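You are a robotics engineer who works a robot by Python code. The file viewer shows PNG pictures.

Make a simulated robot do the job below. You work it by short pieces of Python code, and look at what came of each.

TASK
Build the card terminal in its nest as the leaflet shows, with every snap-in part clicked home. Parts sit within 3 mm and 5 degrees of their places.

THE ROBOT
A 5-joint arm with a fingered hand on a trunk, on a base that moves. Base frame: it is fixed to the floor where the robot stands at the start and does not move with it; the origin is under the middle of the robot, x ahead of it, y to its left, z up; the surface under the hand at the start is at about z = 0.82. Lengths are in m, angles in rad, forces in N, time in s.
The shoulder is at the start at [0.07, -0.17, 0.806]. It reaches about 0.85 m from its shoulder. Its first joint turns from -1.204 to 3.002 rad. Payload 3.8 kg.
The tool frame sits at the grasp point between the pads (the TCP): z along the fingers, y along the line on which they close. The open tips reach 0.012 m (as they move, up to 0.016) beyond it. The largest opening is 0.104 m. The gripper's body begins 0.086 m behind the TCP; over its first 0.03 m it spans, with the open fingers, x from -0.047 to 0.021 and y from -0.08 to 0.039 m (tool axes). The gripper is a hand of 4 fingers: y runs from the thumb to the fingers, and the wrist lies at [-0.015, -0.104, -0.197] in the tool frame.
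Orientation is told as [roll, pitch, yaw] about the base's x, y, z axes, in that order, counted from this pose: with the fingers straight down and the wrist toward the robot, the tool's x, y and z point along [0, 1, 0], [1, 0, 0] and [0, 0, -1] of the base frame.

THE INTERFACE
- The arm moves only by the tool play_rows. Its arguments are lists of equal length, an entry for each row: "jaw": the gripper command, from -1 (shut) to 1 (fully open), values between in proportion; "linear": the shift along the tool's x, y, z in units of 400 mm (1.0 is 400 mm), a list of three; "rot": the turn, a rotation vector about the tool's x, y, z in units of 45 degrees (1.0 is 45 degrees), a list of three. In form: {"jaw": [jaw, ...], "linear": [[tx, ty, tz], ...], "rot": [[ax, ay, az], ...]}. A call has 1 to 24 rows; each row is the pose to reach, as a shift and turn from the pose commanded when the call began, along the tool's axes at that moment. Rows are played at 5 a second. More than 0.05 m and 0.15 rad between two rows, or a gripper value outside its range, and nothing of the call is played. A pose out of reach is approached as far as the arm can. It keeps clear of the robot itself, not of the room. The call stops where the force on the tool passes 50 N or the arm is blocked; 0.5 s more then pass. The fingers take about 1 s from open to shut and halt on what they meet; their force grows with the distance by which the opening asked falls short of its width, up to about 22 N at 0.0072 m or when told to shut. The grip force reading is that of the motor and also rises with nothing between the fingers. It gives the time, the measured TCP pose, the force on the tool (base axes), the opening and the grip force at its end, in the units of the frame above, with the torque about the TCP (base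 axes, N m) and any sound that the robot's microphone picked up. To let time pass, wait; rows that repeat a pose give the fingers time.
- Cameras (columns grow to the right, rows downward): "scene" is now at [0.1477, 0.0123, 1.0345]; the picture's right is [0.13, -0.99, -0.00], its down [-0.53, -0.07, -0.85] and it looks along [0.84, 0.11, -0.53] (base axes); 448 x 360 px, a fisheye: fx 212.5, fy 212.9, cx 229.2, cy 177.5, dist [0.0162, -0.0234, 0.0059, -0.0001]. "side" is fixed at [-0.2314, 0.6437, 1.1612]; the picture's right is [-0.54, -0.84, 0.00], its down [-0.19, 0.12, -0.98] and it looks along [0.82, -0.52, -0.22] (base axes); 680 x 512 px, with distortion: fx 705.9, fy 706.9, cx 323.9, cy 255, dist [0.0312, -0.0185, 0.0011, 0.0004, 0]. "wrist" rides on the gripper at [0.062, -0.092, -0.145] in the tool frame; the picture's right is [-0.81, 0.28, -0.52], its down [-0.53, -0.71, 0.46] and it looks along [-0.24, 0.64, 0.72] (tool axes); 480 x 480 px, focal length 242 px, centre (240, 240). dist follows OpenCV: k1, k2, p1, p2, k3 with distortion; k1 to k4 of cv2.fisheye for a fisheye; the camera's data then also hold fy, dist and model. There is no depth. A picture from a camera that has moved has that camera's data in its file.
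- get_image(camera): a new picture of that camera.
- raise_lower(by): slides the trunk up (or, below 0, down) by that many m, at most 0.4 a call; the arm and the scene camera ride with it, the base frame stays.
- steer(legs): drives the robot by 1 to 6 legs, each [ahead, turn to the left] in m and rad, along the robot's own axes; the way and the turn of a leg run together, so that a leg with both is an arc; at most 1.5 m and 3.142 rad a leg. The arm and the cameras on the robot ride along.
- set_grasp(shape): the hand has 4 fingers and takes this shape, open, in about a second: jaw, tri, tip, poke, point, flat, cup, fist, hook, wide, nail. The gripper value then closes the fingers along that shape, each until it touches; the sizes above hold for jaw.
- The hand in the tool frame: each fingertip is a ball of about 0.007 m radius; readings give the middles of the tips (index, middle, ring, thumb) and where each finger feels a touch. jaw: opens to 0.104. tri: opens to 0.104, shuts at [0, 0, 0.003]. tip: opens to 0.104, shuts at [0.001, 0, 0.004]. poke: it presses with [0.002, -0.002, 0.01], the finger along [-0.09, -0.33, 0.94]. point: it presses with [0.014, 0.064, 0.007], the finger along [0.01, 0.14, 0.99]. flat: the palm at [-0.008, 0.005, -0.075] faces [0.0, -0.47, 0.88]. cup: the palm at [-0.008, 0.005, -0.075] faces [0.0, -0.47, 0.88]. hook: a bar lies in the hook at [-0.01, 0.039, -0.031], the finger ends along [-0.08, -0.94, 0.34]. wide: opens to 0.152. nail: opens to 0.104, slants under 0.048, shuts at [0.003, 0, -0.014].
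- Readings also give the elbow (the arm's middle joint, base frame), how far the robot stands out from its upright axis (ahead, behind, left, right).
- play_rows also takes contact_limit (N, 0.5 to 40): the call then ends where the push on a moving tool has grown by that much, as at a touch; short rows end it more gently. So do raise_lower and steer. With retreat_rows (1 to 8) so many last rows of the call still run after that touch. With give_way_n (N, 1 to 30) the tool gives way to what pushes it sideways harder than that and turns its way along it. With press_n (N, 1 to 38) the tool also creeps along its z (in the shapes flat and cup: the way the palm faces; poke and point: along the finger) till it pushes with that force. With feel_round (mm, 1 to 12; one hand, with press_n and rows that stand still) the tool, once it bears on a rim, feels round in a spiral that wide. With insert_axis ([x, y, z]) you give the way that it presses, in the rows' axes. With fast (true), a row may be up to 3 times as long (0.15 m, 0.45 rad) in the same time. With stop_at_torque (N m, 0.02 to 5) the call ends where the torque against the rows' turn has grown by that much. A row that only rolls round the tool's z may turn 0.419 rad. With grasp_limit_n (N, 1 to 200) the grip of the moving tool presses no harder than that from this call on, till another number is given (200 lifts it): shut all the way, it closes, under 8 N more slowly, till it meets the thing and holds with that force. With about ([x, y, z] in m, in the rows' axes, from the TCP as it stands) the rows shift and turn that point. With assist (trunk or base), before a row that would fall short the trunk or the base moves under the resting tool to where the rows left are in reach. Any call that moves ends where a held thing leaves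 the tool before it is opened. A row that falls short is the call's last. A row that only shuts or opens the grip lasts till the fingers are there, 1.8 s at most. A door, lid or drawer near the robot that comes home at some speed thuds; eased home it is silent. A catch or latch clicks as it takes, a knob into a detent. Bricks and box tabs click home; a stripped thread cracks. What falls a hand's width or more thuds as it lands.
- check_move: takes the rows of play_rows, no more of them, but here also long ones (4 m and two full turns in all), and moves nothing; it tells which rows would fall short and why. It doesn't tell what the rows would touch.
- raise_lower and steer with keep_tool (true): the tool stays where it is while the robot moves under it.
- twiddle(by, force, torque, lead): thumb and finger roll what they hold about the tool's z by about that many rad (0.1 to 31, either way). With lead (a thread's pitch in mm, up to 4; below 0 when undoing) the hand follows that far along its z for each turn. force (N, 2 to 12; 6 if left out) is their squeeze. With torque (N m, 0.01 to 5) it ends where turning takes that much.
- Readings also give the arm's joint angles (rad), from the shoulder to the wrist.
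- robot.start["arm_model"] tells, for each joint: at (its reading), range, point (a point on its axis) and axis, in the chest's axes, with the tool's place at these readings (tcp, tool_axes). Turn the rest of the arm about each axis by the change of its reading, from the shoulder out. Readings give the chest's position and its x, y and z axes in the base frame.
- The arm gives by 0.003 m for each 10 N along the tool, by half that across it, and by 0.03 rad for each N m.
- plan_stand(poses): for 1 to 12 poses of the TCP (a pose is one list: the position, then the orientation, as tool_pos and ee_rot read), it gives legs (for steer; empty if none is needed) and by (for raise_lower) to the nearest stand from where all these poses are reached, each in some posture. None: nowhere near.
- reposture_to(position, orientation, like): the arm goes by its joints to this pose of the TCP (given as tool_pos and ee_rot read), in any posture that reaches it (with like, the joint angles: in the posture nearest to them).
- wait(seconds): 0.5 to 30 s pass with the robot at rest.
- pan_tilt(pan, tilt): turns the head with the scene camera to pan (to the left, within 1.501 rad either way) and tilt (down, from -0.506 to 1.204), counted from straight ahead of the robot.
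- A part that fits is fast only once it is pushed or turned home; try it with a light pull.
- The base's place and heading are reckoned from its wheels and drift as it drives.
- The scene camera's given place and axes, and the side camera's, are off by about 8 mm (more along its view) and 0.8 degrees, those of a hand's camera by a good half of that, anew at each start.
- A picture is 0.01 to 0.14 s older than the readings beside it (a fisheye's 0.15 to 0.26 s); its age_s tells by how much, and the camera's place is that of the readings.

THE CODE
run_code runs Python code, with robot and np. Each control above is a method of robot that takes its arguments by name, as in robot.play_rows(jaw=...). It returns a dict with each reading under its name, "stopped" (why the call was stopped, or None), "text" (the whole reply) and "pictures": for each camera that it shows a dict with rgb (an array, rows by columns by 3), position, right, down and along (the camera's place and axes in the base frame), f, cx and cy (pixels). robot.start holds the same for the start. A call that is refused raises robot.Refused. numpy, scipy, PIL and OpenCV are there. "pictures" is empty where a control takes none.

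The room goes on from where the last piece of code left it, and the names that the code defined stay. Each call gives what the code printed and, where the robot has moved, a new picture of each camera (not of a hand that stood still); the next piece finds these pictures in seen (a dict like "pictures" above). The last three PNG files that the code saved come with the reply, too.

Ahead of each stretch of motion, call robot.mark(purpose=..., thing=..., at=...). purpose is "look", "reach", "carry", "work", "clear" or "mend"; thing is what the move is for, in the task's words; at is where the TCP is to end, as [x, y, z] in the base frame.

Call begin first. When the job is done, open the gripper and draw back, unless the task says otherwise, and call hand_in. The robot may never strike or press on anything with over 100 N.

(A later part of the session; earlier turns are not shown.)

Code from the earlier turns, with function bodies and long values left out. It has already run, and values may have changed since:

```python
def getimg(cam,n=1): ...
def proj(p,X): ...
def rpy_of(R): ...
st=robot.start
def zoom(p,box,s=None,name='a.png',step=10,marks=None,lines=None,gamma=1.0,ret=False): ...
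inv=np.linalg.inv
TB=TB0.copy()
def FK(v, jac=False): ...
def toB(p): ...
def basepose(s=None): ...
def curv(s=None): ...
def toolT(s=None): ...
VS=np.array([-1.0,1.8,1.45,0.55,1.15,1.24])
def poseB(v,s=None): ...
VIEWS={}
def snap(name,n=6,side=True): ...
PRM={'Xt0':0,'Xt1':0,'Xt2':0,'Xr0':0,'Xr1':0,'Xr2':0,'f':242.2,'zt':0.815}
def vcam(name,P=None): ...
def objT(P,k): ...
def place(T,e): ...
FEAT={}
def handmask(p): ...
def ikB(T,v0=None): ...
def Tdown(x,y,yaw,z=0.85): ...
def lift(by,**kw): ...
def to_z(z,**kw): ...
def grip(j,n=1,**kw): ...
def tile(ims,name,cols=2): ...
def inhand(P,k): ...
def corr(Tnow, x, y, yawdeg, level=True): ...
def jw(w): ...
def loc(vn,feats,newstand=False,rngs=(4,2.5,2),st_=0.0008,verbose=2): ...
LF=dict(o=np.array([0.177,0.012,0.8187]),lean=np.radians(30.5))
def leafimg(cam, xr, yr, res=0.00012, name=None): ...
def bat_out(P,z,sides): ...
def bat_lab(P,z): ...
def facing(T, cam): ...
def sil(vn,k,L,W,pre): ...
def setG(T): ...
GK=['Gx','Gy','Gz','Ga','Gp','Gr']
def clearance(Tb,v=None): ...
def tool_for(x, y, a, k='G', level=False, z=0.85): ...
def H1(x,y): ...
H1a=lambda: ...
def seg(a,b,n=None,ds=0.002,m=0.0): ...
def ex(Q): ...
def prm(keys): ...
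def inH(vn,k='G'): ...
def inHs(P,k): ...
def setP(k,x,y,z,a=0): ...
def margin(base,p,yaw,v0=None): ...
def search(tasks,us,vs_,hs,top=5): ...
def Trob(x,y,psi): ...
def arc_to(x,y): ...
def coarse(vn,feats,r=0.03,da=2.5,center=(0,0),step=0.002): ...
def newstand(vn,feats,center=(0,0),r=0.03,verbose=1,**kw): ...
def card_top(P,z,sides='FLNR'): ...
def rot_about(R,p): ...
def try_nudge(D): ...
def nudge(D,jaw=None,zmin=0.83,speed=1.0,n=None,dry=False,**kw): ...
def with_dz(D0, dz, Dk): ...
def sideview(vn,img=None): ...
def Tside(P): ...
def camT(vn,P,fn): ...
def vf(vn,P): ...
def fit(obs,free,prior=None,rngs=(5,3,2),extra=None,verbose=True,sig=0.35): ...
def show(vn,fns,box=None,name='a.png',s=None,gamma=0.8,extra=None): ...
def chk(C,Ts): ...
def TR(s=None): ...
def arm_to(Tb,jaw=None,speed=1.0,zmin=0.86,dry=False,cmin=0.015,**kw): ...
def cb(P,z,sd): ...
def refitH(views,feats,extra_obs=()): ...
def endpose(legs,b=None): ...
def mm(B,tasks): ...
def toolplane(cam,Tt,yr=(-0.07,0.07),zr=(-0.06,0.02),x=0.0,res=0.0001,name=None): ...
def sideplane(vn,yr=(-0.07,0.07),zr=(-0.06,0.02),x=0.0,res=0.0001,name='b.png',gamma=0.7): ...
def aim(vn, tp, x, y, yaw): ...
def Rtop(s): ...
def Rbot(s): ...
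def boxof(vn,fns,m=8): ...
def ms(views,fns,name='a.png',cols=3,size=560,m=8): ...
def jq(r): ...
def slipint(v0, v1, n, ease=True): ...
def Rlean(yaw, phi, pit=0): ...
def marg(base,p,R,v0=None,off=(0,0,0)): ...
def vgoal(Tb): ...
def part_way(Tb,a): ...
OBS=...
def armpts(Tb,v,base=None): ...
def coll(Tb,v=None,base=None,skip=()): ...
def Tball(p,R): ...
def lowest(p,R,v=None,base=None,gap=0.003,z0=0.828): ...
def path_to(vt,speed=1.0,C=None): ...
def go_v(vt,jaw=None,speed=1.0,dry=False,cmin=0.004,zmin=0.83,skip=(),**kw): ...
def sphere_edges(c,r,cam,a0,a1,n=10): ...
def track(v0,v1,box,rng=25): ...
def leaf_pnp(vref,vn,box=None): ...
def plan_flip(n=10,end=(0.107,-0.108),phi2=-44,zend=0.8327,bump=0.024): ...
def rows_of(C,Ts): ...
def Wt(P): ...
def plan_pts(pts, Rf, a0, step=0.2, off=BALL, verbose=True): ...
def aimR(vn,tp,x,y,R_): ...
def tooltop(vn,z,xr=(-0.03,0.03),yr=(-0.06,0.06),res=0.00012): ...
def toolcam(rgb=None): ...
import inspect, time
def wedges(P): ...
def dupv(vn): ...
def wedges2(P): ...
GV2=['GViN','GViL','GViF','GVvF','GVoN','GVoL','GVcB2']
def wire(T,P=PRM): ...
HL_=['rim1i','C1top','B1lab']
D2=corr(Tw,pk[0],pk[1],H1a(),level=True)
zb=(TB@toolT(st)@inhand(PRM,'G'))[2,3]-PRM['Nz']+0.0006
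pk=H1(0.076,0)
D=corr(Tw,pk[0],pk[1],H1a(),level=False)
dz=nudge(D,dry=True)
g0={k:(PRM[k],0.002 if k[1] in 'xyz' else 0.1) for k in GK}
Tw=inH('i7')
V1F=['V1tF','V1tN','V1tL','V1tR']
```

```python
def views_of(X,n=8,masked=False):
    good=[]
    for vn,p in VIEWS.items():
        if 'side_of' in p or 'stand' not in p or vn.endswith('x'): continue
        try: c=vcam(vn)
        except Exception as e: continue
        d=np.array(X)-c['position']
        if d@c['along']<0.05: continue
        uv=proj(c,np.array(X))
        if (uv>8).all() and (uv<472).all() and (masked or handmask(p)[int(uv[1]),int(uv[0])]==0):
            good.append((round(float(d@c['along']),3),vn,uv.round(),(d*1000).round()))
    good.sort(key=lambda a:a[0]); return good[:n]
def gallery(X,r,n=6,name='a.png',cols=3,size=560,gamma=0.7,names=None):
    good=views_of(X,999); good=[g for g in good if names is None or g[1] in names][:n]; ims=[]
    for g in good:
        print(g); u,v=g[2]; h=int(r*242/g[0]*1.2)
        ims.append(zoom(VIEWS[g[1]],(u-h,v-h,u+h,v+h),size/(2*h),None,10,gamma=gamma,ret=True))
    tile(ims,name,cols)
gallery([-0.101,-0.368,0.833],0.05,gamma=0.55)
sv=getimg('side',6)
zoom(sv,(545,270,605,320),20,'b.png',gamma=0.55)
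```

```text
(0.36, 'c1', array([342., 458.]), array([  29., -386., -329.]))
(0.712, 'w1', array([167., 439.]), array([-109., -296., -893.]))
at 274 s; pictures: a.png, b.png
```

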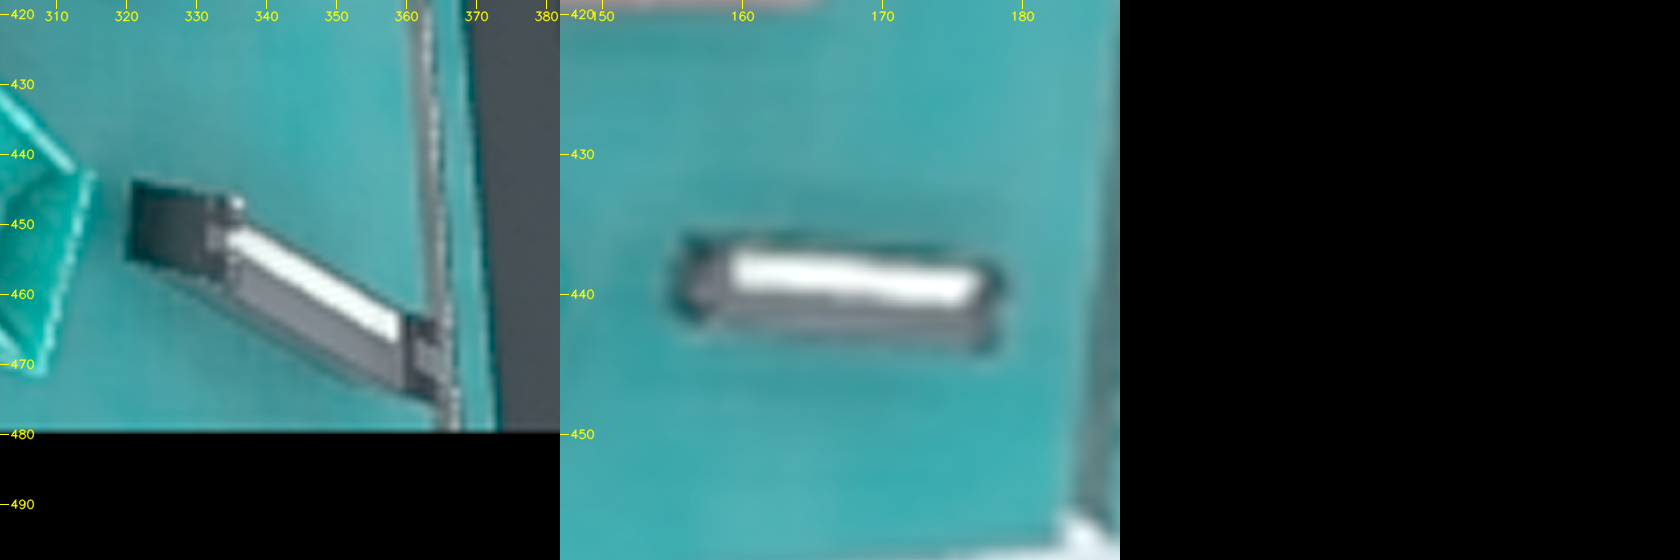

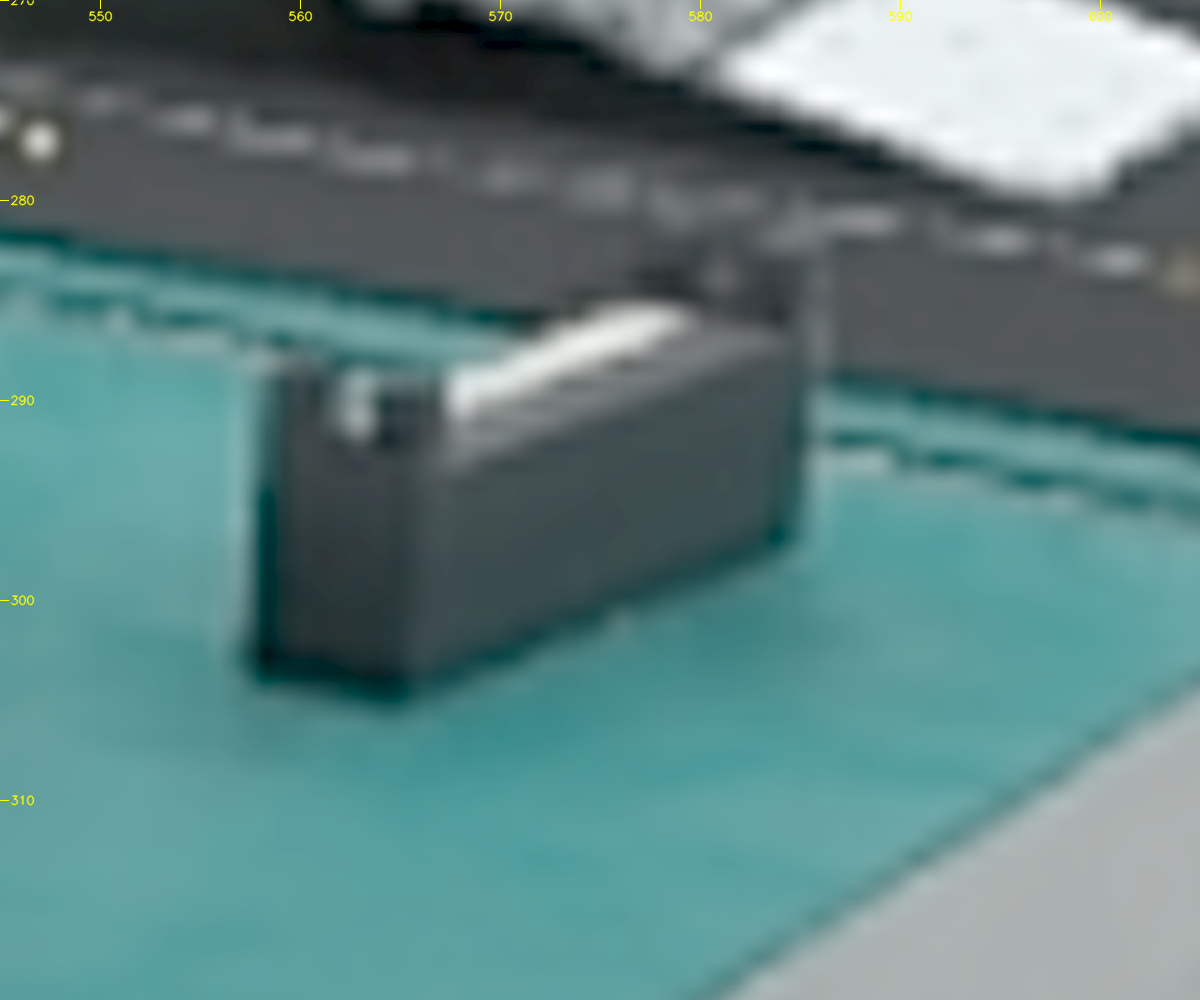

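```python
def leafpt(x,y): return LF['o']+x*np.array([0,-1,0])+y*np.array([np.sin(LF['lean']),0,np.cos(LF['lean'])])
def leafgal(x,y,r=0.045,n=6,name='a.png',cols=3,size=560):
    g=views_of(leafpt(x,y),n); ims=[]
    for a in g:
        print(a); ims.append(leafimg(vcam(a[1]),(x-r,x+r),(y-r,y+r),2*r/size))
    tile(ims,name,cols)
leafgal(0.375,0.225,name='a.png')
leafgal(0.05,0.135,name='b.png')
leafgal(0.13,0.135,name='c.png')
```

```text
(0.183, 'c3', array([460., 106.]), array([ 240., -117.,    2.]))
(0.204, 'c8', array([425., 126.]), array([ 250., -113.,  -15.]))
(0.228, 'f1', array([375., 440.]), array([304., -88.,  58.]))
(0.238, 'c2', array([369., 168.]), array([ 239., -124.,  -74.]))
(0.293, 'c9', array([466., 209.]), array([ 296., -269.,  -50.]))
(0.373, 'i4', array([325.,  20.]), array([ 484., -193.,   -5.]))
(0.18, 'g2', array([275.,  34.]), array([234.,  16., -39.]))
(0.207, 'b4', array([411., 174.]), array([200., 159., -48.]))
(0.208, 'b3', array([411., 174.]), array([201., 159., -46.]))
(0.208, 'g1', array([245.,  85.]), array([231.,  17., -87.]))
(0.23, 'b2', array([378., 194.]), array([201., 160., -77.]))
(0.23, 'b5', array([378., 195.]), array([201., 160., -78.]))
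(0.176, 'c8', array([112.,   9.]), array([204., 132., -93.]))
(0.196, 'f6', array([303.,  86.]), array([227.,  44., -55.]))
(0.2, 'g2', array([349., 106.]), array([234., -64., -39.]))
(0.202, 'f5', array([257.,  85.]), array([228.,  59., -47.]))
(0.205, 'c2', array([93., 83.]), array([ 193.,  121., -152.]))
(0.205, 'f7', array([272.,  90.]), array([229.,  59., -54.]))
at 274 s; pictures: a.png, b.png, c.png
```

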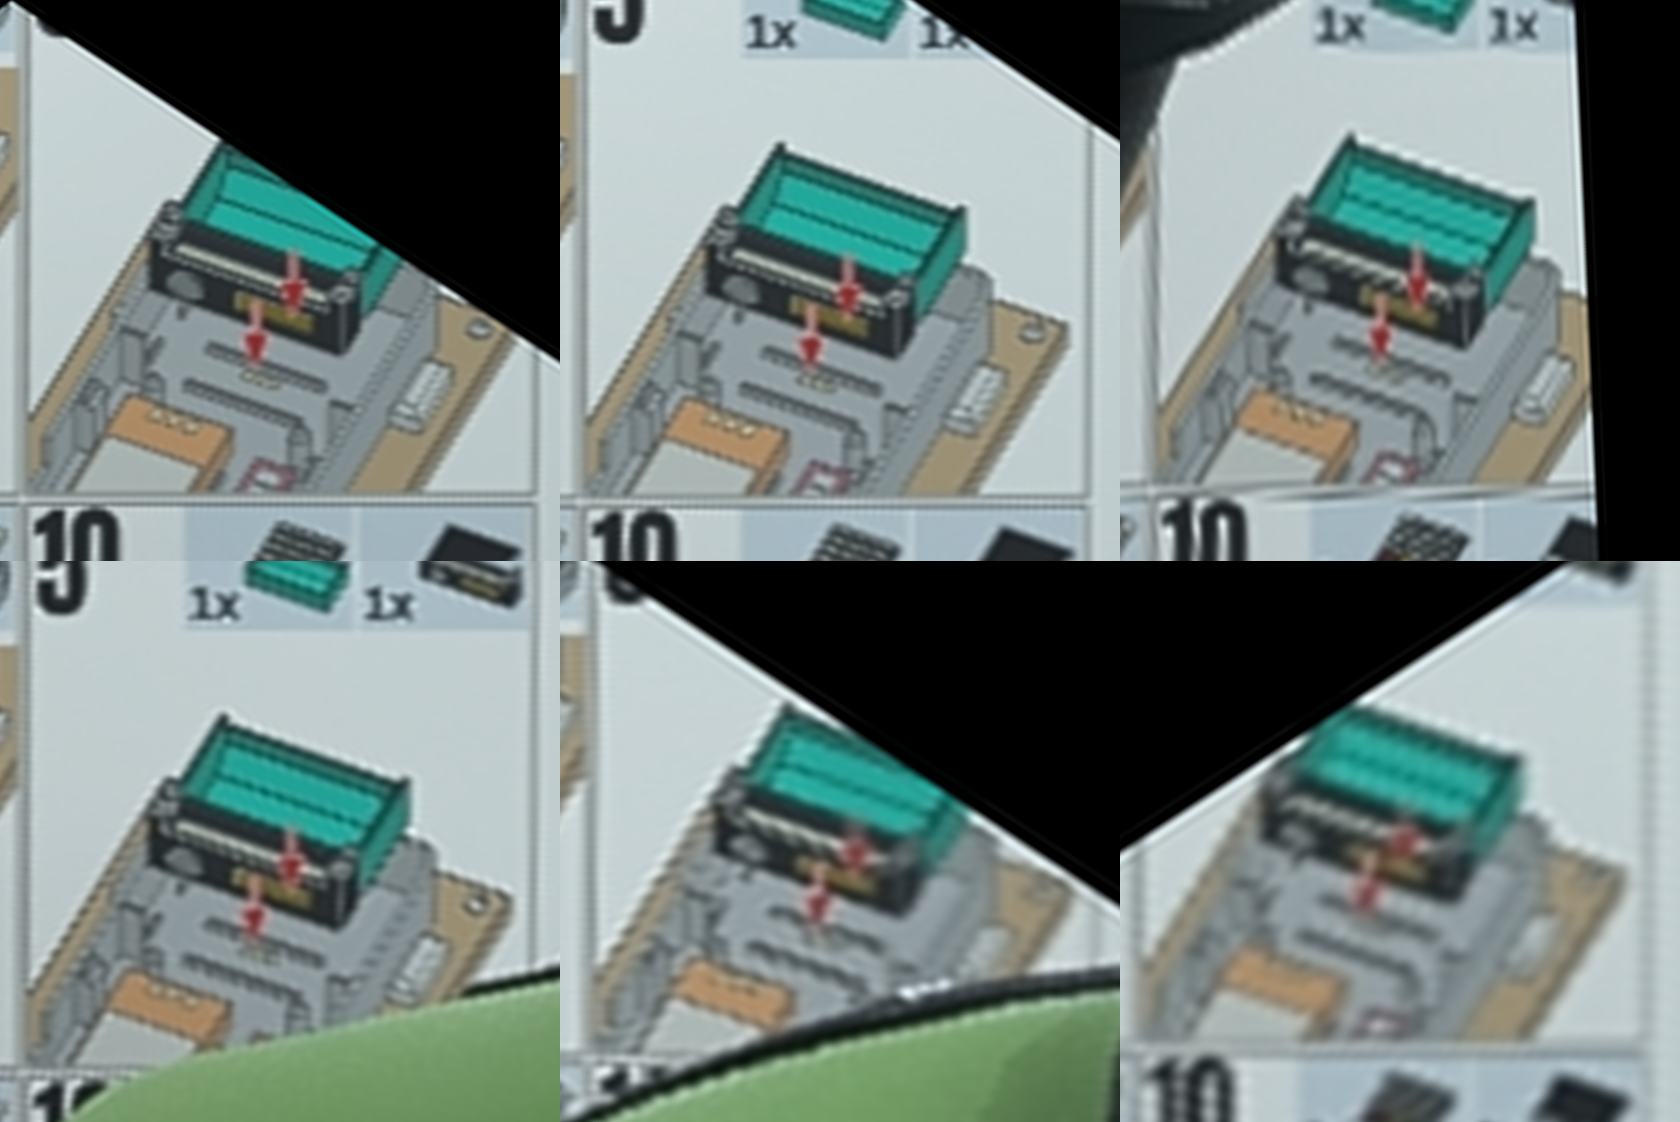

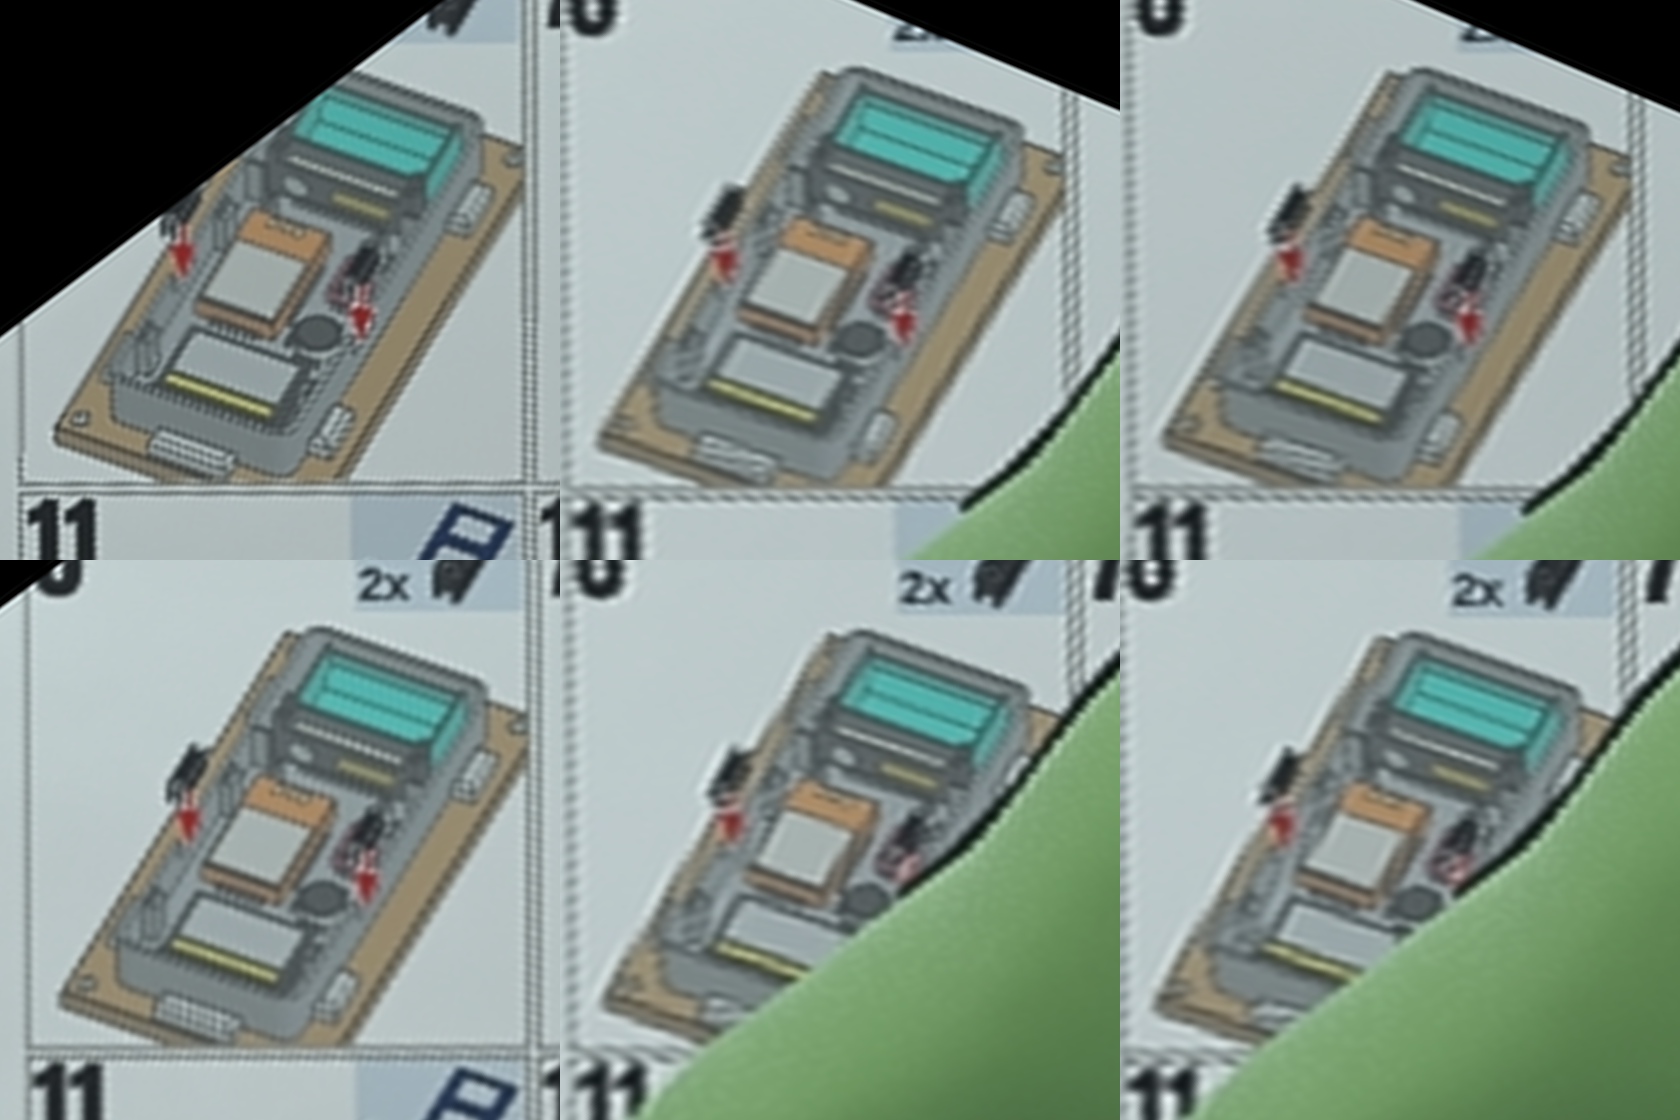

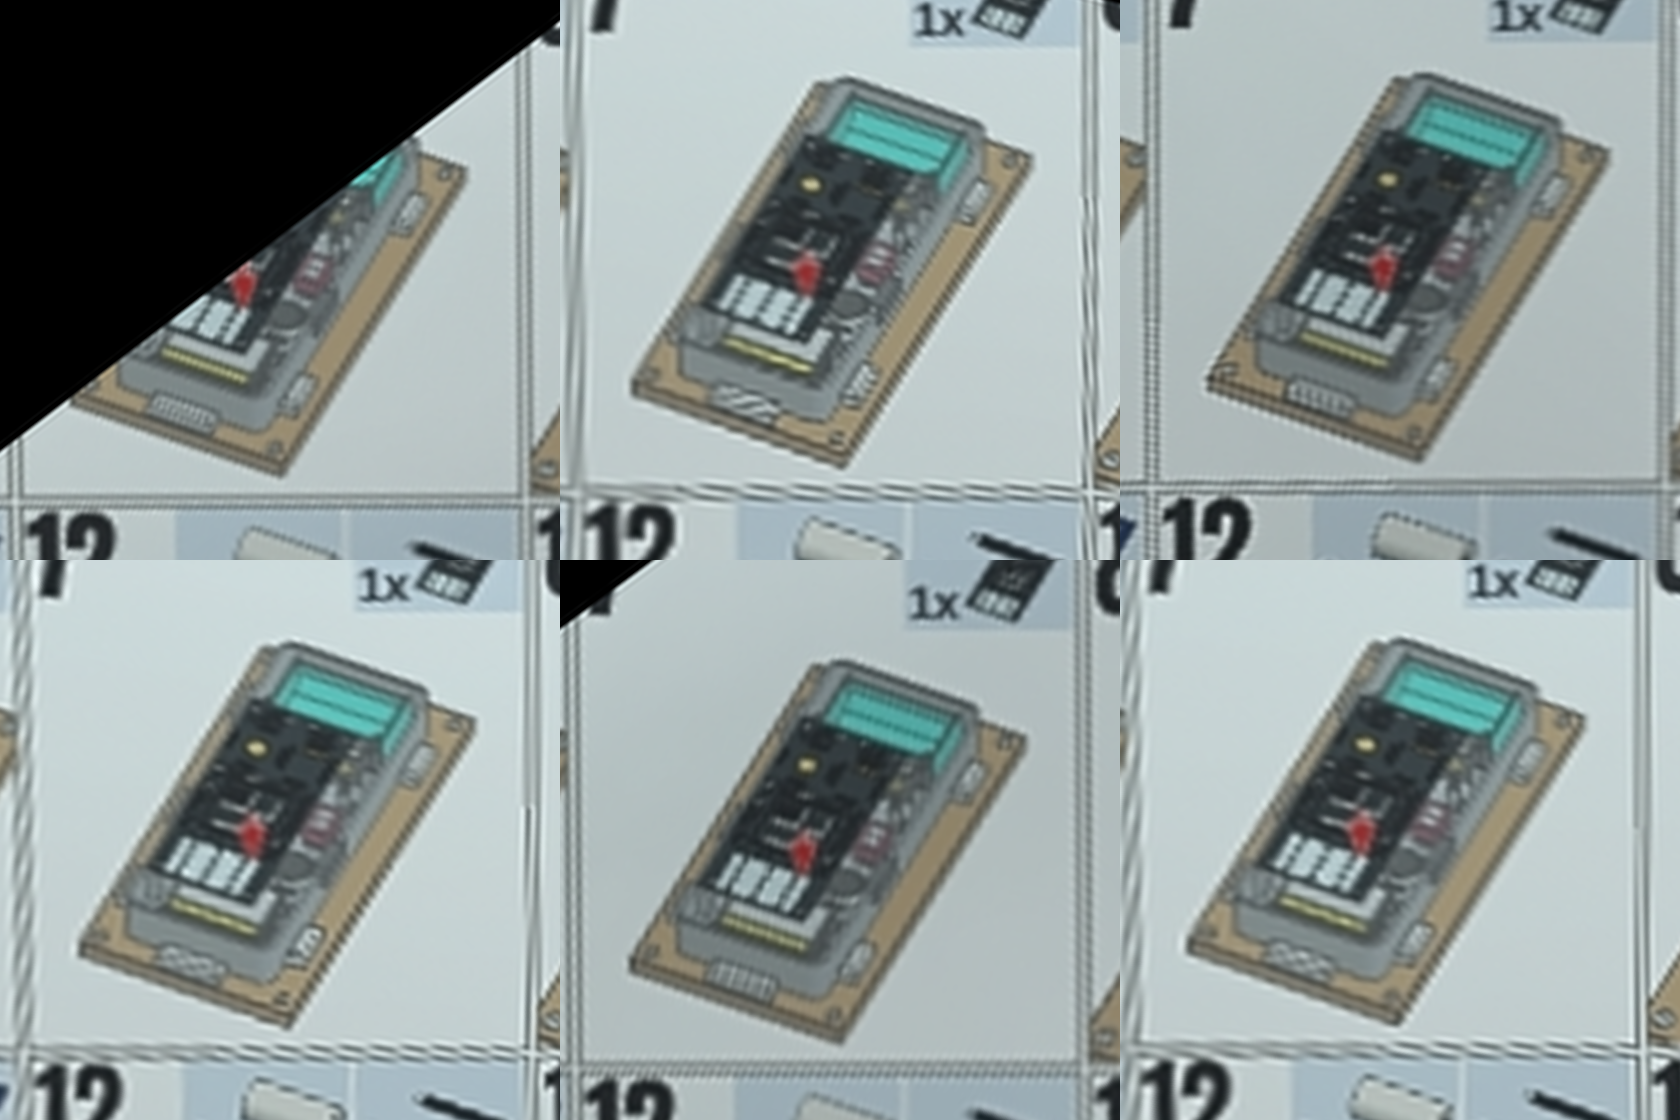

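```python
print([l for l in st['text'].split('\n') if l.startswith('stands')])
del OBS['well']
b=basepose(); B4=(b[0],b[1],np.degrees(b[2]))
for yaw,pit in ((-3,0),(-3,3),(-3,-3)):
    print(yaw,pit,marg(B4,[-0.101,-0.368,0.838],Rlean(yaw,0,pit),np.array([-0.57,0.87,0.77,0.24,1.32,1.45])))
tasks={'headP':([0.049,0,0.86],180),'key1':([0.051,-0.166,0.835],165),'key1L':([0.051,-0.166,0.835],75),'keyR':([-0.023,-0.041,0.86],90),'keyRL':([-0.023,-0.041,0.86],180),'key2':([-0.115,0.155,0.835],35),'key2L':([-0.115,0.155,0.835],125),'keyL':([-0.023,0.041,0.86],90),
 'board':([0.145,0.372,0.835],86),'boardP':([-0.03,0,0.865],90),'chip':([0.29,0.235,0.835],90),'can':([0.29,0.32,0.835],90),'cover':([-0.055,-0.13,0.83],90),'roll':([0.212,0.095,0.845],90),'rollP':([0.076,0,0.86],90),'plat':([0.29,0.188,0.835],90),'platP':([0.049,0,0.86],180),'lid':([0.305,0.099,0.835],90)}
vb=np.arange(-0.6,0.16,0.05); print('          ',vb.round(2))
for k,(p_,y_) in tasks.items():
    print('%-8s'%k,' '.join('%5.2f'%margin((-0.46,v_,90),p_,y_)[0] for v_ in vb))
```

```text
['stands out: [0.445, 0.272, 0.309, 0.572]']
-3 0 (np.float64(0.23827922456341794), array([-0.8898,  1.2733,  0.5383,  0.7982,  1.5723,  1.2617]))
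-3 3 (np.float64(0.2642501123905881), array([-0.9558,  1.316 ,  0.5643,  0.7918,  1.628 ,  1.2545]))
-3 -3 (np.float64(0.20128983376820836), array([-0.8221,  1.2318,  0.5013,  0.8154,  1.5164,  1.2682]))
           [-0.6  -0.55 -0.5  -0.45 -0.4  -0.35 -0.3  -0.25 -0.2  -0.15 -0.1  -0.05  0.    0.05  0.1   0.15]
headP    -1.00 -1.00 -1.00 -0.05  0.15 -0.03 -0.17 -0.30 -0.43 -0.54 -0.66 -0.77 -0.89 -1.00 -1.12 -1.24
key1      0.31  0.25  0.10 -0.04 -0.16 -0.27 -0.39 -0.50 -0.61 -0.72 -0.83 -0.94 -1.06 -1.20 -1.35 -1.55
key1L     0.40  0.38  0.35  0.37  0.22  0.05 -0.09 -0.19 -0.24 -0.25 -0.21 -0.11 -0.33 -0.63 -1.00 -1.00
keyR      0.27  0.42  0.43  0.39  0.37  0.37  0.26  0.10 -0.04 -0.14 -0.22 -0.27 -0.28 -0.26 -0.20 -0.10
keyRL    -1.00 -1.00  0.27  0.26  0.07 -0.09 -0.24 -0.37 -0.50 -0.63 -0.75 -0.88 -1.00 -1.13 -1.26 -1.41
key2     -1.00 -1.00 -1.00 -1.00 -1.00 -1.00 -1.00 -1.00 -1.00 -1.00 -0.02 -1.00 -2.38 -2.32 -2.29 -2.28
key2L    -1.00 -1.00 -1.00 -1.00  0.10  0.34  0.45  0.44  0.43  0.35  0.23  0.11  0.00 -0.10 -0.21 -0.31
keyL      0.07  0.19  0.32  0.46  0.41  0.38  0.36  0.36  0.20  0.05 -0.08 -0.18 -0.24 -0.27 -0.28 -0.24
board    -1.00 -1.00 -1.00 -1.00 -1.00 -1.00 -1.00 -1.00  0.06  0.32  0.38  0.40  0.41  0.43  0.44  0.39
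boardP    0.16  0.29  0.43  0.42  0.38  0.35  0.37  0.21  0.05 -0.08 -0.19 -0.26 -0.30 -0.31 -0.28 -0.22
chip     -1.00 -1.00 -1.00 -1.00 -1.00 -1.00 -1.00 -1.00 -1.00 -1.00 -0.33  0.04  0.13  0.15  0.11 -0.02
can      -1.00 -1.00 -1.00 -1.00 -1.00 -1.00 -1.00 -1.00 -1.00 -1.00 -1.00 -1.00 -0.15  0.08  0.14  0.15
cover     0.43  0.38  0.33  0.32  0.36  0.26  0.10 -0.02 -0.12 -0.18 -0.20 -0.20 -0.16 -0.07 -0.02 -0.29
roll     -1.00 -1.00 -1.00 -1.00 -0.36  0.22  0.31  0.35  0.38  0.39  0.41  0.42  0.42  0.29  0.15 -0.04
rollP     0.25  0.40  0.43  0.43  0.43  0.44  0.40  0.26  0.14  0.05 -0.03 -0.07 -0.09 -0.07 -0.02  0.06
plat     -1.00 -1.00 -1.00 -1.00 -1.00 -1.00 -1.00 -1.00 -1.00 -0.39  0.03  0.13  0.15  0.12 -0.01 -0.61
platP    -1.00 -1.00 -1.00 -0.05  0.15 -0.03 -0.17 -0.30 -0.43 -0.54 -0.66 -0.77 -0.89 -1.00 -1.12 -1.24
lid      -1.00 -1.00 -1.00 -1.00 -1.00 -1.00 -1.00 -1.00 -1.19 -0.21 -0.09 -0.14 -0.57 -1.00 -1.00 -1.00
at 274 s; pictures: none, as the robot has not moved
```

```python
t0=time.time()
for nm,tk in {'board+mid':[([-0.03,0,0.865],90),([0.145,0.372,0.835],86),([0.14,0.29,0.835],86)],
              'small':[([0.29,0.27,0.835],90),([0.01,0.0,0.86],90),([0.29,0.32,0.835],90),([0.29,0.235,0.835],90)],
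              'small60':[([0.29,0.27,0.835],60),([0.01,0.0,0.86],60)],
              'small0':[([0.29,0.27,0.835],0),([0.01,0.0,0.86],0)],
              'keypad':[([0.10,0.21,0.835],86),([-0.06,0,0.86],90),([0.175,0.205,0.835],86),([0.01,0,0.86],90)]}.items():
    print(nm); search(tk,[-0.44,-0.47],np.arange(-0.4,0.61,0.05),[15,30,45,60,75,90,105],3)
print(time.time()-t0)
```

```text
board+mid
0.177 [-0.44 -0.1  75.  ] [0.2, 0.18, 0.43]
0.111 [-0.47  0.3  75.  ] [0.11, 0.43, 0.34]
0.091 [-0.44  0.05 60.  ] [0.09, 0.13, 0.43]
small
0.124 [-0.44  0.3  75.  ] [0.22, 0.12, 0.27, 0.12]
0.094 [-0.44  0.25 75.  ] [0.27, 0.09, 0.3, 0.24]
0.063 [-0.47  0.2  75.  ] [0.15, 0.06, 0.17, 0.1]
small60
0.313 [-0.44  0.45 45.  ] [0.31, 0.31]
0.268 [-0.47  0.4  45.  ] [0.27, 0.31]
0.236 [-0.44  0.4  45.  ] [0.35, 0.24]
small0
0.145 [-0.44  0.6  15.  ] [0.14, 0.39]
0.104 [-0.44  0.6  30.  ] [0.1, 0.29]
0.102 [-0.47  0.6  15.  ] [0.1, 0.36]
keypad
0.344 [-0.47 -0.2  75.  ] [0.36, 0.34, 0.38, 0.43]
0.343 [-0.44 -0.15 75.  ] [0.46, 0.35, 0.43, 0.34]
0.341 [-0.47 -0.15 75.  ] [0.46, 0.37, 0.4, 0.34]
18.439644813537598
at 274 s; pictures: none, as the robot has not moved
```

```python
def marg2(B,p,R,seeds=None):
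    best=(-1,None)
    for s_ in (seeds or [VS,np.array([-1.0,1.82,1.85,-0.48,2.09,1.27]),np.array([-0.57,0.87,0.77,0.24,1.32,1.45]),np.array([-0.9,1.9,0.9,1.4,1.5,1.2])]):
        m,v=marg(B,p,R,s_)
        if m>best[0]: best=(m,v)
        if m>0.05: break
    return best
def mapm(p,yaw,u=-0.46,hs=(45,60,75,90,105,120,135),vs=np.arange(-0.6,0.61,0.1)):
    print('p',p,'yaw',yaw); print('     ',' '.join('%5.2f'%v for v in vs))
    for h in hs: print('%4d '%h,' '.join('%5.2f'%m if m>0 else '   . ' for m in [marg2((u,v,h),p,Rlean(yaw,0))[0] for v in vs]))
mapm([0.049,0,0.86],180)
mapm([-0.023,0,0.86],90)
mapm([0.051,-0.166,0.835],165)
mapm([0.051,-0.166,0.835],75)
mapm([-0.115,0.155,0.835],125)
mapm([-0.115,0.155,0.835],35)
```

```text
p [0.049, 0, 0.86] yaw 180
      -0.60 -0.50 -0.40 -0.30 -0.20 -0.10 -0.00  0.10  0.20  0.30  0.40  0.50  0.60
  45     .     .     .     .     .     .     .     .     .     .     .     .     . 
  60     .     .     .     .   0.10    .     .     .     .     .     .     .     . 
  75     .     .     .   0.17    .     .     .     .     .     .     .     .     . 
  90     .     .   0.15    .     .     .     .     .     .     .     .     .     . 
 105     .     .     .     .     .     .     .     .     .     .     .     .     . 
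 120     .     .     .     .     .     .     .     .     .     .     .     .     . 
 135     .     .     .     .     .     .     .     .     .     .     .     .     . 
p [-0.023, 0, 0.86] yaw 90
      -0.60 -0.50 -0.40 -0.30 -0.20 -0.10 -0.00  0.10  0.20  0.30  0.40  0.50  0.60
  45     .     .     .     .     .   0.23  0.34  0.12    .     .     .     .     . 
  60     .     .     .   0.07  0.29  0.38  0.19  0.08    .     .     .     .     . 
  75     .     .   0.26  0.38  0.38  0.21  0.03    .     .   0.11    .     .     . 
  90   0.17  0.45  0.38  0.38  0.07    .     .     .     .     .     .     .     . 
 105   0.37  0.41  0.27    .     .     .     .     .     .     .     .     .     . 
 120   0.41  0.20    .     .     .     .     .     .     .     .     .     .     . 
 135   0.29    .     .     .     .     .     .     .     .     .     .     .     . 
p [0.051, -0.166, 0.835] yaw 165
      -0.60 -0.50 -0.40 -0.30 -0.20 -0.10 -0.00  0.10  0.20  0.30  0.40  0.50  0.60
  45     .     .     .     .   0.03    .     .     .     .     .     .     .     . 
  60     .     .     .   0.05    .     .     .     .     .     .     .     .     . 
  75     .   0.31  0.07    .     .     .     .     .     .     .     .     .     . 
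  90   0.31  0.10    .     .     .     .     .     .     .     .     .     .     . 
 105   0.15    .     .     .     .     .     .     .     .     .     .     .     . 
 120   0.07    .     .     .     .     .     .     .     .     .     .     .     . 
 135     .     .     .     .     .     .     .     .     .     .     .     .     . 
p [0.051, -0.166, 0.835] yaw 75
      -0.60 -0.50 -0.40 -0.30 -0.20 -0.10 -0.00  0.10  0.20  0.30  0.40  0.50  0.60
  45     .     .     .   0.29  0.42  0.38  0.27  0.21  0.18  0.01    .     .     . 
  60     .   0.00  0.42  0.38  0.42  0.28  0.20  0.26  0.19    .     .     .     . 
  75   0.19  0.42  0.36  0.36  0.11    .   0.02  0.09    .     .     .     .     . 
  90   0.40  0.35  0.22    .     .     .     .     .     .     .     .     .     . 
 105   0.38  0.09    .     .     .     .     .     .     .     .     .     .     . 
 120   0.07    .     .     .     .     .     .     .     .     .     .     .     . 
 135     .     .     .     .     .     .     .     .     .     .     .     .     . 
p [-0.115, 0.155, 0.835] yaw 125
      -0.60 -0.50 -0.40 -0.30 -0.20 -0.10 -0.00  0.10  0.20  0.30  0.40  0.50  0.60
  45     .     .     .     .     .     .     .   0.17    .     .     .     .     . 
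  60     .     .     .     .     .     .   0.19    .     .     .     .     .     . 
  75     .     .     .     .   0.29  0.31  0.11    .     .     .     .     .     . 
  90     .     .   0.10  0.45  0.43  0.23  0.00    .     .     .     .     .     . 
 105     .   0.38  0.44  0.44  0.35  0.21  0.06    .     .     .     .     .     . 
 120     .   0.37  0.43  0.31  0.09    .     .     .     .     .     .     .     . 
 135     .   0.38  0.29  0.01    .     .     .     .     .     .     .     .     . 
p [-0.115, 0.155, 0.835] yaw 35
      -0.60 -0.50 -0.40 -0.30 -0.20 -0.10 -0.00  0.10  0.20  0.30  0.40  0.50  0.60
  45     .     .     .     .     .     .     .     .     .     .     .     .     . 
  60     .     .     .     .     .     .     .     .     .     .     .     .     . 
  75     .     .     .     .     .     .     .     .     .     .     .     .     . 
  90     .     .     .     .     .     .     .     .     .     .     .     .     . 
 105     .     .     .   0.25    .     .     .     .     .     .     .     .     . 
 120     .     .     .     .     .     .     .     .     .     .     .     .     . 
 135     .     .     .     .     .     .     .     .     .     .     .     .     .
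at 274 s; pictures: none, as the robot has not moved
```

```python
import itertools, pickle
US=[-0.44,-0.48,-0.52,-0.56,-0.60,-0.65]; VB=np.round(np.arange(-0.7,0.51,0.05),2); HB=[0,15,30,45,60,75,90,105,120]
def grid(p,yaw,us=US,vs=VB,hs=HB):
    R_=Rlean(yaw,0); G_=np.full((len(us),len(vs),len(hs)),-1.0)
    for i,u in enumerate(us):
        for k,h in enumerate(hs):
            c,s=np.cos(np.radians(h)),np.sin(np.radians(h))
            for j,v in enumerate(vs):
                dx,dy=p[0]-u,p[1]-v; x,y=c*dx+s*dy,-s*dx+c*dy
                if np.hypot(x-0.07,y+0.17)>0.85 or y>0.3: continue
                G_[i,j,k]=marg((u,v,h),p,R_)[0]
    return G_
t0=time.time()
GR={}
for k,(p_,y_) in {'headP':([0.049,0,0.86],180),'key1':([0.051,-0.166,0.835],165),'keyR':([-0.023,-0.041,0.855],90),'keyL':([-0.023,0.041,0.855],90),'key2':([-0.115,0.155,0.835],35)}.items():
    GR[k]=grid(p_,y_); print(k,time.time()-t0)
def best(keys,n=6):
    M=np.min([GR[k] for k in keys],0); idx=np.dstack(np.unravel_index(np.argsort(-M,None),M.shape))[0][:n]
    print(keys)
    for i,j,k in idx: print('  ',US[i],VB[j],HB[k],[round(GR[q][i,j,k],2) for q in keys])
best(['headP']); best(['headP','key1']); best(['headP','key1','keyR']); best(['key1','keyR']); best(['key1','keyL']); best(['key2','keyL']); best(['key2','keyR']); best(['key2'],10)
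```

```text
headP 20.432273387908936
key1 35.4043390750885
keyR 45.99705529212952
keyL 56.03698468208313
key2 68.20682787895203
['headP']
   -0.44 -0.45 90 [np.float64(0.2)]
   -0.44 -0.3 75 [np.float64(0.2)]
   -0.44 -0.4 90 [np.float64(0.16)]
   -0.48 -0.3 75 [np.float64(0.15)]
   -0.48 -0.4 90 [np.float64(0.14)]
   -0.44 -0.35 75 [np.float64(0.14)]
['headP', 'key1']
   -0.44 -0.45 90 [np.float64(0.2), np.float64(-0.03)]
   -0.44 -0.5 105 [np.float64(0.05), np.float64(-0.06)]
   -0.44 -0.35 75 [np.float64(0.14), np.float64(-0.09)]
   -0.48 -0.35 75 [np.float64(-0.11), np.float64(-0.1)]
   -0.44 -0.5 120 [np.float64(-0.05), np.float64(-0.11)]
   -0.44 -0.4 90 [np.float64(0.16), np.float64(-0.16)]
['headP', 'key1', 'keyR']
   -0.44 -0.45 90 [np.float64(0.2), np.float64(-0.03), np.float64(0.37)]
   -0.44 -0.5 105 [np.float64(0.05), np.float64(-0.06), np.float64(0.37)]
   -0.44 -0.35 75 [np.float64(0.14), np.float64(-0.09), np.float64(0.36)]
   -0.48 -0.35 75 [np.float64(-0.11), np.float64(-0.1), np.float64(0.4)]
   -0.44 -0.5 120 [np.float64(-0.05), np.float64(-0.11), np.float64(0.04)]
   -0.44 -0.4 90 [np.float64(0.16), np.float64(-0.16), np.float64(0.34)]
['key1', 'keyR']
   -0.52 -0.45 75 [np.float64(0.27), np.float64(0.32)]
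   -0.48 -0.45 75 [np.float64(0.27), np.float64(0.26)]
   -0.44 -0.55 90 [np.float64(0.26), np.float64(0.38)]
   -0.44 -0.65 105 [np.float64(0.26), np.float64(0.36)]
   -0.48 -0.55 90 [np.float64(0.25), np.float64(0.45)]
   -0.44 -0.6 90 [np.float64(0.35), np.float64(0.24)]
['key1', 'keyL']
   -0.44 -0.65 105 [np.float64(0.26), np.float64(0.27)]
   -0.48 -0.55 90 [np.float64(0.25), np.float64(0.22)]
   -0.52 -0.55 90 [np.float64(0.19), np.float64(0.26)]
   -0.44 -0.55 90 [np.float64(0.26), np.float64(0.16)]
   -0.48 -0.6 105 [np.float64(0.16), np.float64(0.34)]
   -0.44 -0.6 105 [np.float64(0.15), np.float64(0.32)]
['key2', 'keyL']
   -0.56 0.4 15 [np.float64(0.38), np.float64(0.37)]
   -0.65 0.25 30 [np.float64(0.36), np.float64(0.38)]
   -0.65 0.3 30 [np.float64(0.36), np.float64(0.33)]
   -0.65 0.2 30 [np.float64(0.33), np.float64(0.41)]
   -0.44 0.45 0 [np.float64(0.32), np.float64(0.34)]
   -0.65 0.1 45 [np.float64(0.32), np.float64(0.42)]
['key2', 'keyR']
   -0.65 0.2 30 [np.float64(0.33), np.float64(0.35)]
   -0.65 0.1 45 [np.float64(0.32), np.float64(0.36)]
   -0.56 0.35 15 [np.float64(0.29), np.float64(0.33)]
   -0.65 0.25 30 [np.float64(0.36), np.float64(0.28)]
   -0.6 0.25 30 [np.float64(0.26), np.float64(0.28)]
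   -0.65 0.15 45 [np.float64(0.25), np.float64(0.3)]
['key2']
   -0.65 0.45 15 [np.float64(0.45)]
   -0.56 0.5 0 [np.float64(0.45)]
   -0.65 0.45 30 [np.float64(0.44)]
   -0.65 0.5 15 [np.float64(0.44)]
   -0.52 0.5 0 [np.float64(0.44)]
   -0.6 0.5 15 [np.float64(0.44)]
   -0.65 0.5 30 [np.float64(0.44)]
   -0.56 0.5 15 [np.float64(0.44)]
   -0.65 0.4 15 [np.float64(0.44)]
   -0.6 0.45 15 [np.float64(0.44)]
at 274 s; pictures: none, as the robot has not moved
```

```python
def dets(v): return np.linalg.det(FK(v,True)[2])
vc=curv(); print(vc.round(2),dets(vc))
Th=Tdown(-0.101,-0.368,-3,0.875)
vh=ikB(inv(TB)@Th,np.array([-0.89,1.27,0.54,0.8,1.57,1.3])); print(vh.round(3),dets(vh))
for a in np.linspace(0,1,11):
    v=vc+(vh-vc)*a; v[5]=vc[5]; T_=TB@poseB(v); print(round(a,1),(T_[:3,3]*1000).round(),np.degrees(rpy_of(T_[:3,:3])).round(),round(dets(v),4),round(np.abs(inv(FK(v,True)[2])[:5,:2]).max(),1))
```

```text
[-0.81  1.53  1.94 -0.62  1.76  1.3 ] 0.03484695733777809
[-0.89   1.273  0.538  0.798  1.572  1.299] 0.07232256773011195
0.0 [ 59.  -0. 895.] [-1. -8. -1.] 0.0348 7.9
0.1 [ 66. -38. 880.] [-1. -7. -1.] 0.0432 6.5
0.2 [ 67. -78. 867.] [-1. -6. -1.] 0.0519 5.4
0.3 [  63. -119.  857.] [-1. -6. -1.] 0.0604 4.6
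0.4 [  54. -160.  851.] [-1. -5. -2.] 0.0682 3.9
0.5 [  39. -201.  847.] [-1. -4. -2.] 0.0747 3.6
0.6 [  20. -241.  847.] [-1. -3. -2.] 0.0795 3.7
0.7 [  -5. -278.  850.] [-0. -2. -2.] 0.0819 3.9
0.8 [ -33. -312.  857.] [-0. -2. -3.] 0.0816 4.2
0.9 [ -66. -342.  867.] [-0. -1. -3.] 0.0785 4.6
1.0 [-101. -368.  880.] [ 0.  0. -3.] 0.0723 5.2
at 274 s; pictures: none, as the robot has not moved
```

```python
robot.mark(purpose='reach',thing='printer head',at=toB([-0.101,-0.368,0.838]).tolist())
lift(0.035)
go_v(vh,jaw=jw(0.030),cmin=0.01)
to_z(0.876)
snap('j1'); sideview('j1')
zoom(VIEWS['j1'],(130,220,300,360),7,'a.png',gamma=0.6)
print(st['fingertips'])
```

```text
t 275.5 stop None | tcp [ 60.2  -0.6 929.2] rpy [-1.38 -8.14 -0.68] | F [0.1, -0.3, 0.2] M [-0.01, 0.02, -0.01] | w 0.0099 gf 0.1 | base [-469.4  315.8] 18.64 chest 1.3371
rows 14 z min 0.8808 max 0.9224 end 0.9137 (0.0364, 'tray', 0) every row is in reach
t 278.8 stop None | tcp [-101.4 -368.5  914.6] rpy [-0.06  0.17 -2.85] | F [0.2, -0.1, 0.0] M [0.0, 0.01, -0.02] | w 0.0295 gf 0.0 | base [-469.4  315.8] 18.63 chest 1.3376
   >> joints allow a turn about the tool's z of: [0.0, 0.0]
t 279.9 stop None | tcp [-101.4 -368.2  876.5] rpy [-0.17  0.17 -2.97] | F [2.0, -0.6, -0.2] M [0.05, 0.03, 0.03] | w 0.0295 gf 0.0 | base [-469.2  315.8] 18.62 chest 1.3011
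[[0.0092, 0.0223, 0.0038], [-0.0087, 0.0218, 0.0048], [-0.0248, -0.0076, -0.0559], [-0.0001, -0.0229, 0.0026]]
at 280 s; pictures: scene, wrist, side, a.png
```

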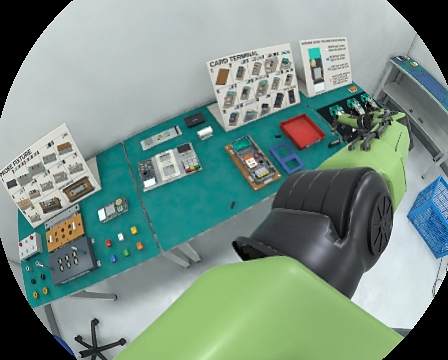

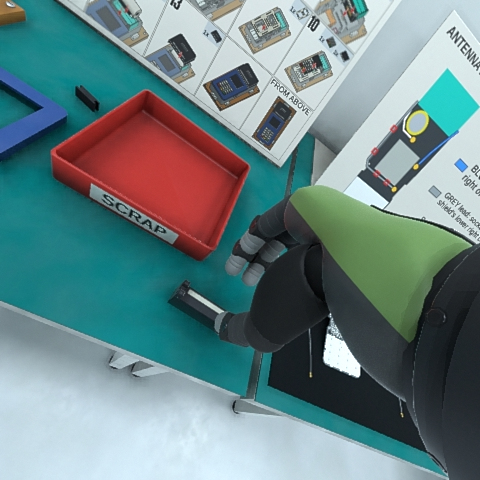

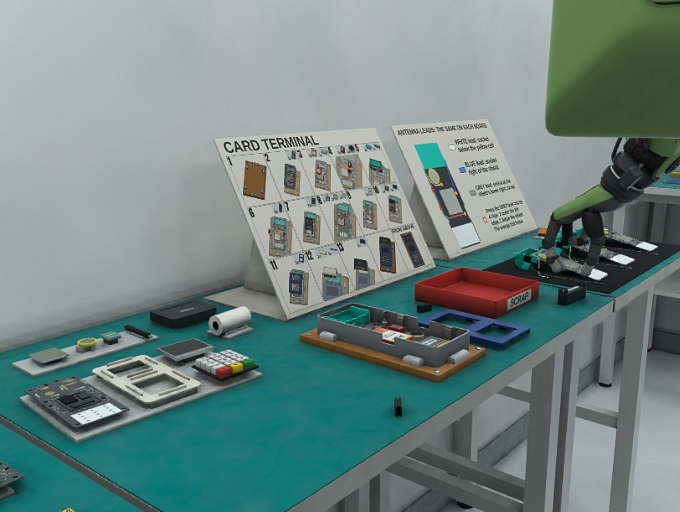

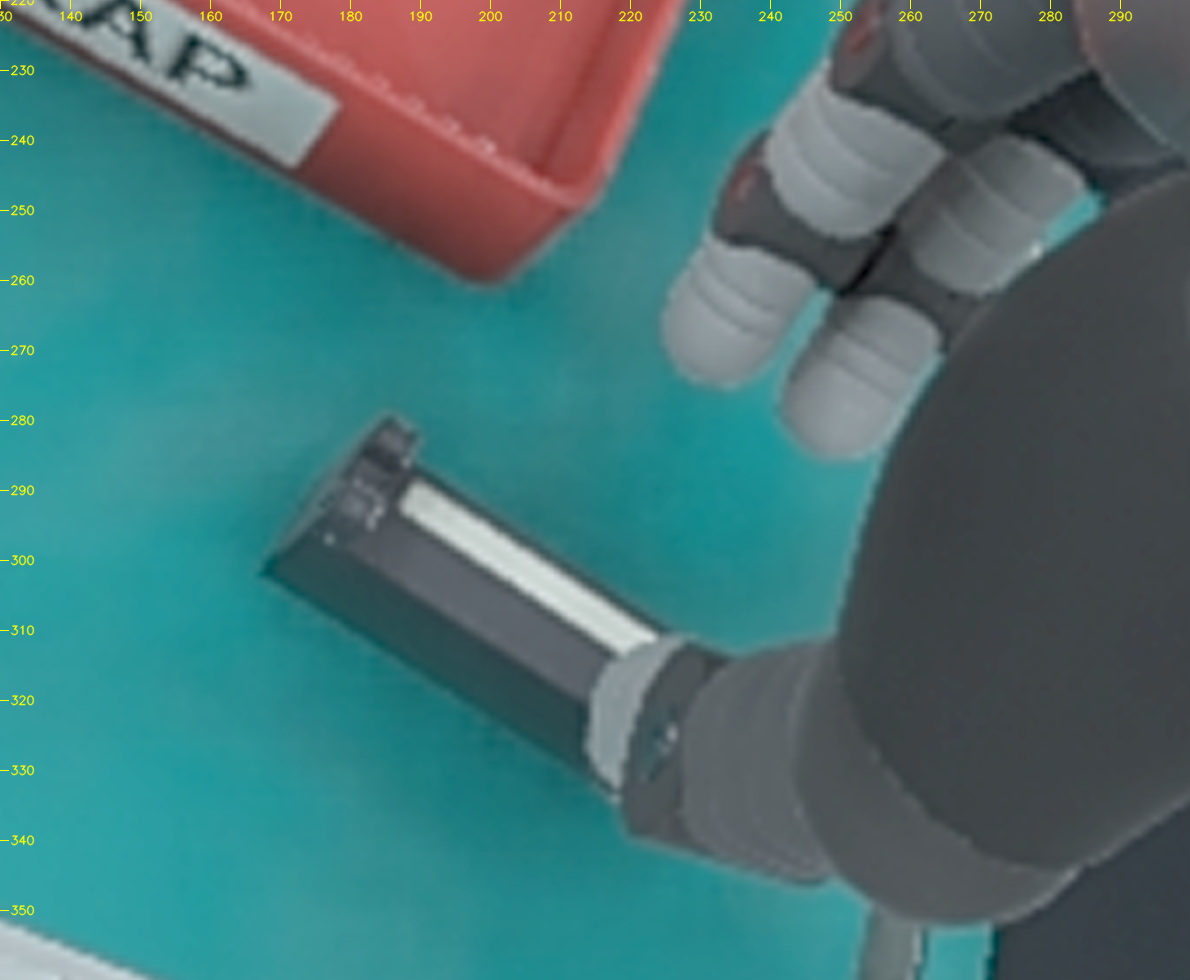

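```python
setP('P',-0.101,-0.366,0.8195,-3)
PRM.update({'PX':0.007,'PY':0.033,'PH':0.017,'PF':0.024,'Ps0':0.0015,'Ps1':0.0058,'PsY':0.027})
def hedges(P):
    X,Y,H,F,s0,s1,sY=[P[k] for k in ('PX','PY','PH','PF','Ps0','Ps1','PsY')]
    return {'bN':seg((-X,Y,0),(-X,-Y,0),16,m=0.05),'bL':seg((X,Y,0),(-X,Y,0),5,m=0.2),'tF':seg((X,-sY,H),(X,sY,H),14,m=0.05),'vF':seg((X,Y,H+0.003),(X,Y,0),6,m=0.1),
      'tN':seg((-X,sY,H),(-X,-sY,H),14,m=0.05),'sN':seg((s0,sY,H),(s0,-sY,H),14,m=0.05),'sF':seg((s1,-sY,H),(s1,sY,H),14,m=0.05),'sL':seg((s1,sY,H),(s0,sY,H),2,m=0.35),'sR':seg((s0,-sY,H),(s1,-sY,H),2,m=0.35),
      'bF':seg((X,-Y,0),(X,Y,0),16,m=0.05),'bR':seg((-X,-Y,0),(X,-Y,0),5,m=0.2)}
for k in hedges(PRM):
    mode,thr=((0.5,0.3,0.2),12) if k[0]=='s' else (((1,0,0.3),4) if k=='tN' else ((0.3,-0.8,-0.5),6))
    FEAT['P'+k]=((lambda P,k=k: place(objT(P,'P'),hedges(P)[k])),mode,thr)
    FEAT['GP'+k]=((lambda P,k=k: place(inhand(P,'G'),hedges(P)[k])),mode,thr,'tool')
    FEAT['P1'+k]=((lambda P,k=k: place(inHs(P,'P1'),hedges(P)[k])),mode,thr)
PFs=['PbN','PbL','PtF','PvF','PtN','PsN','PsF','PsL']
ms(['j1','c1x'],PFs,'a.png',2,800)
```

```text
at 280 s; pictures: a.png
```

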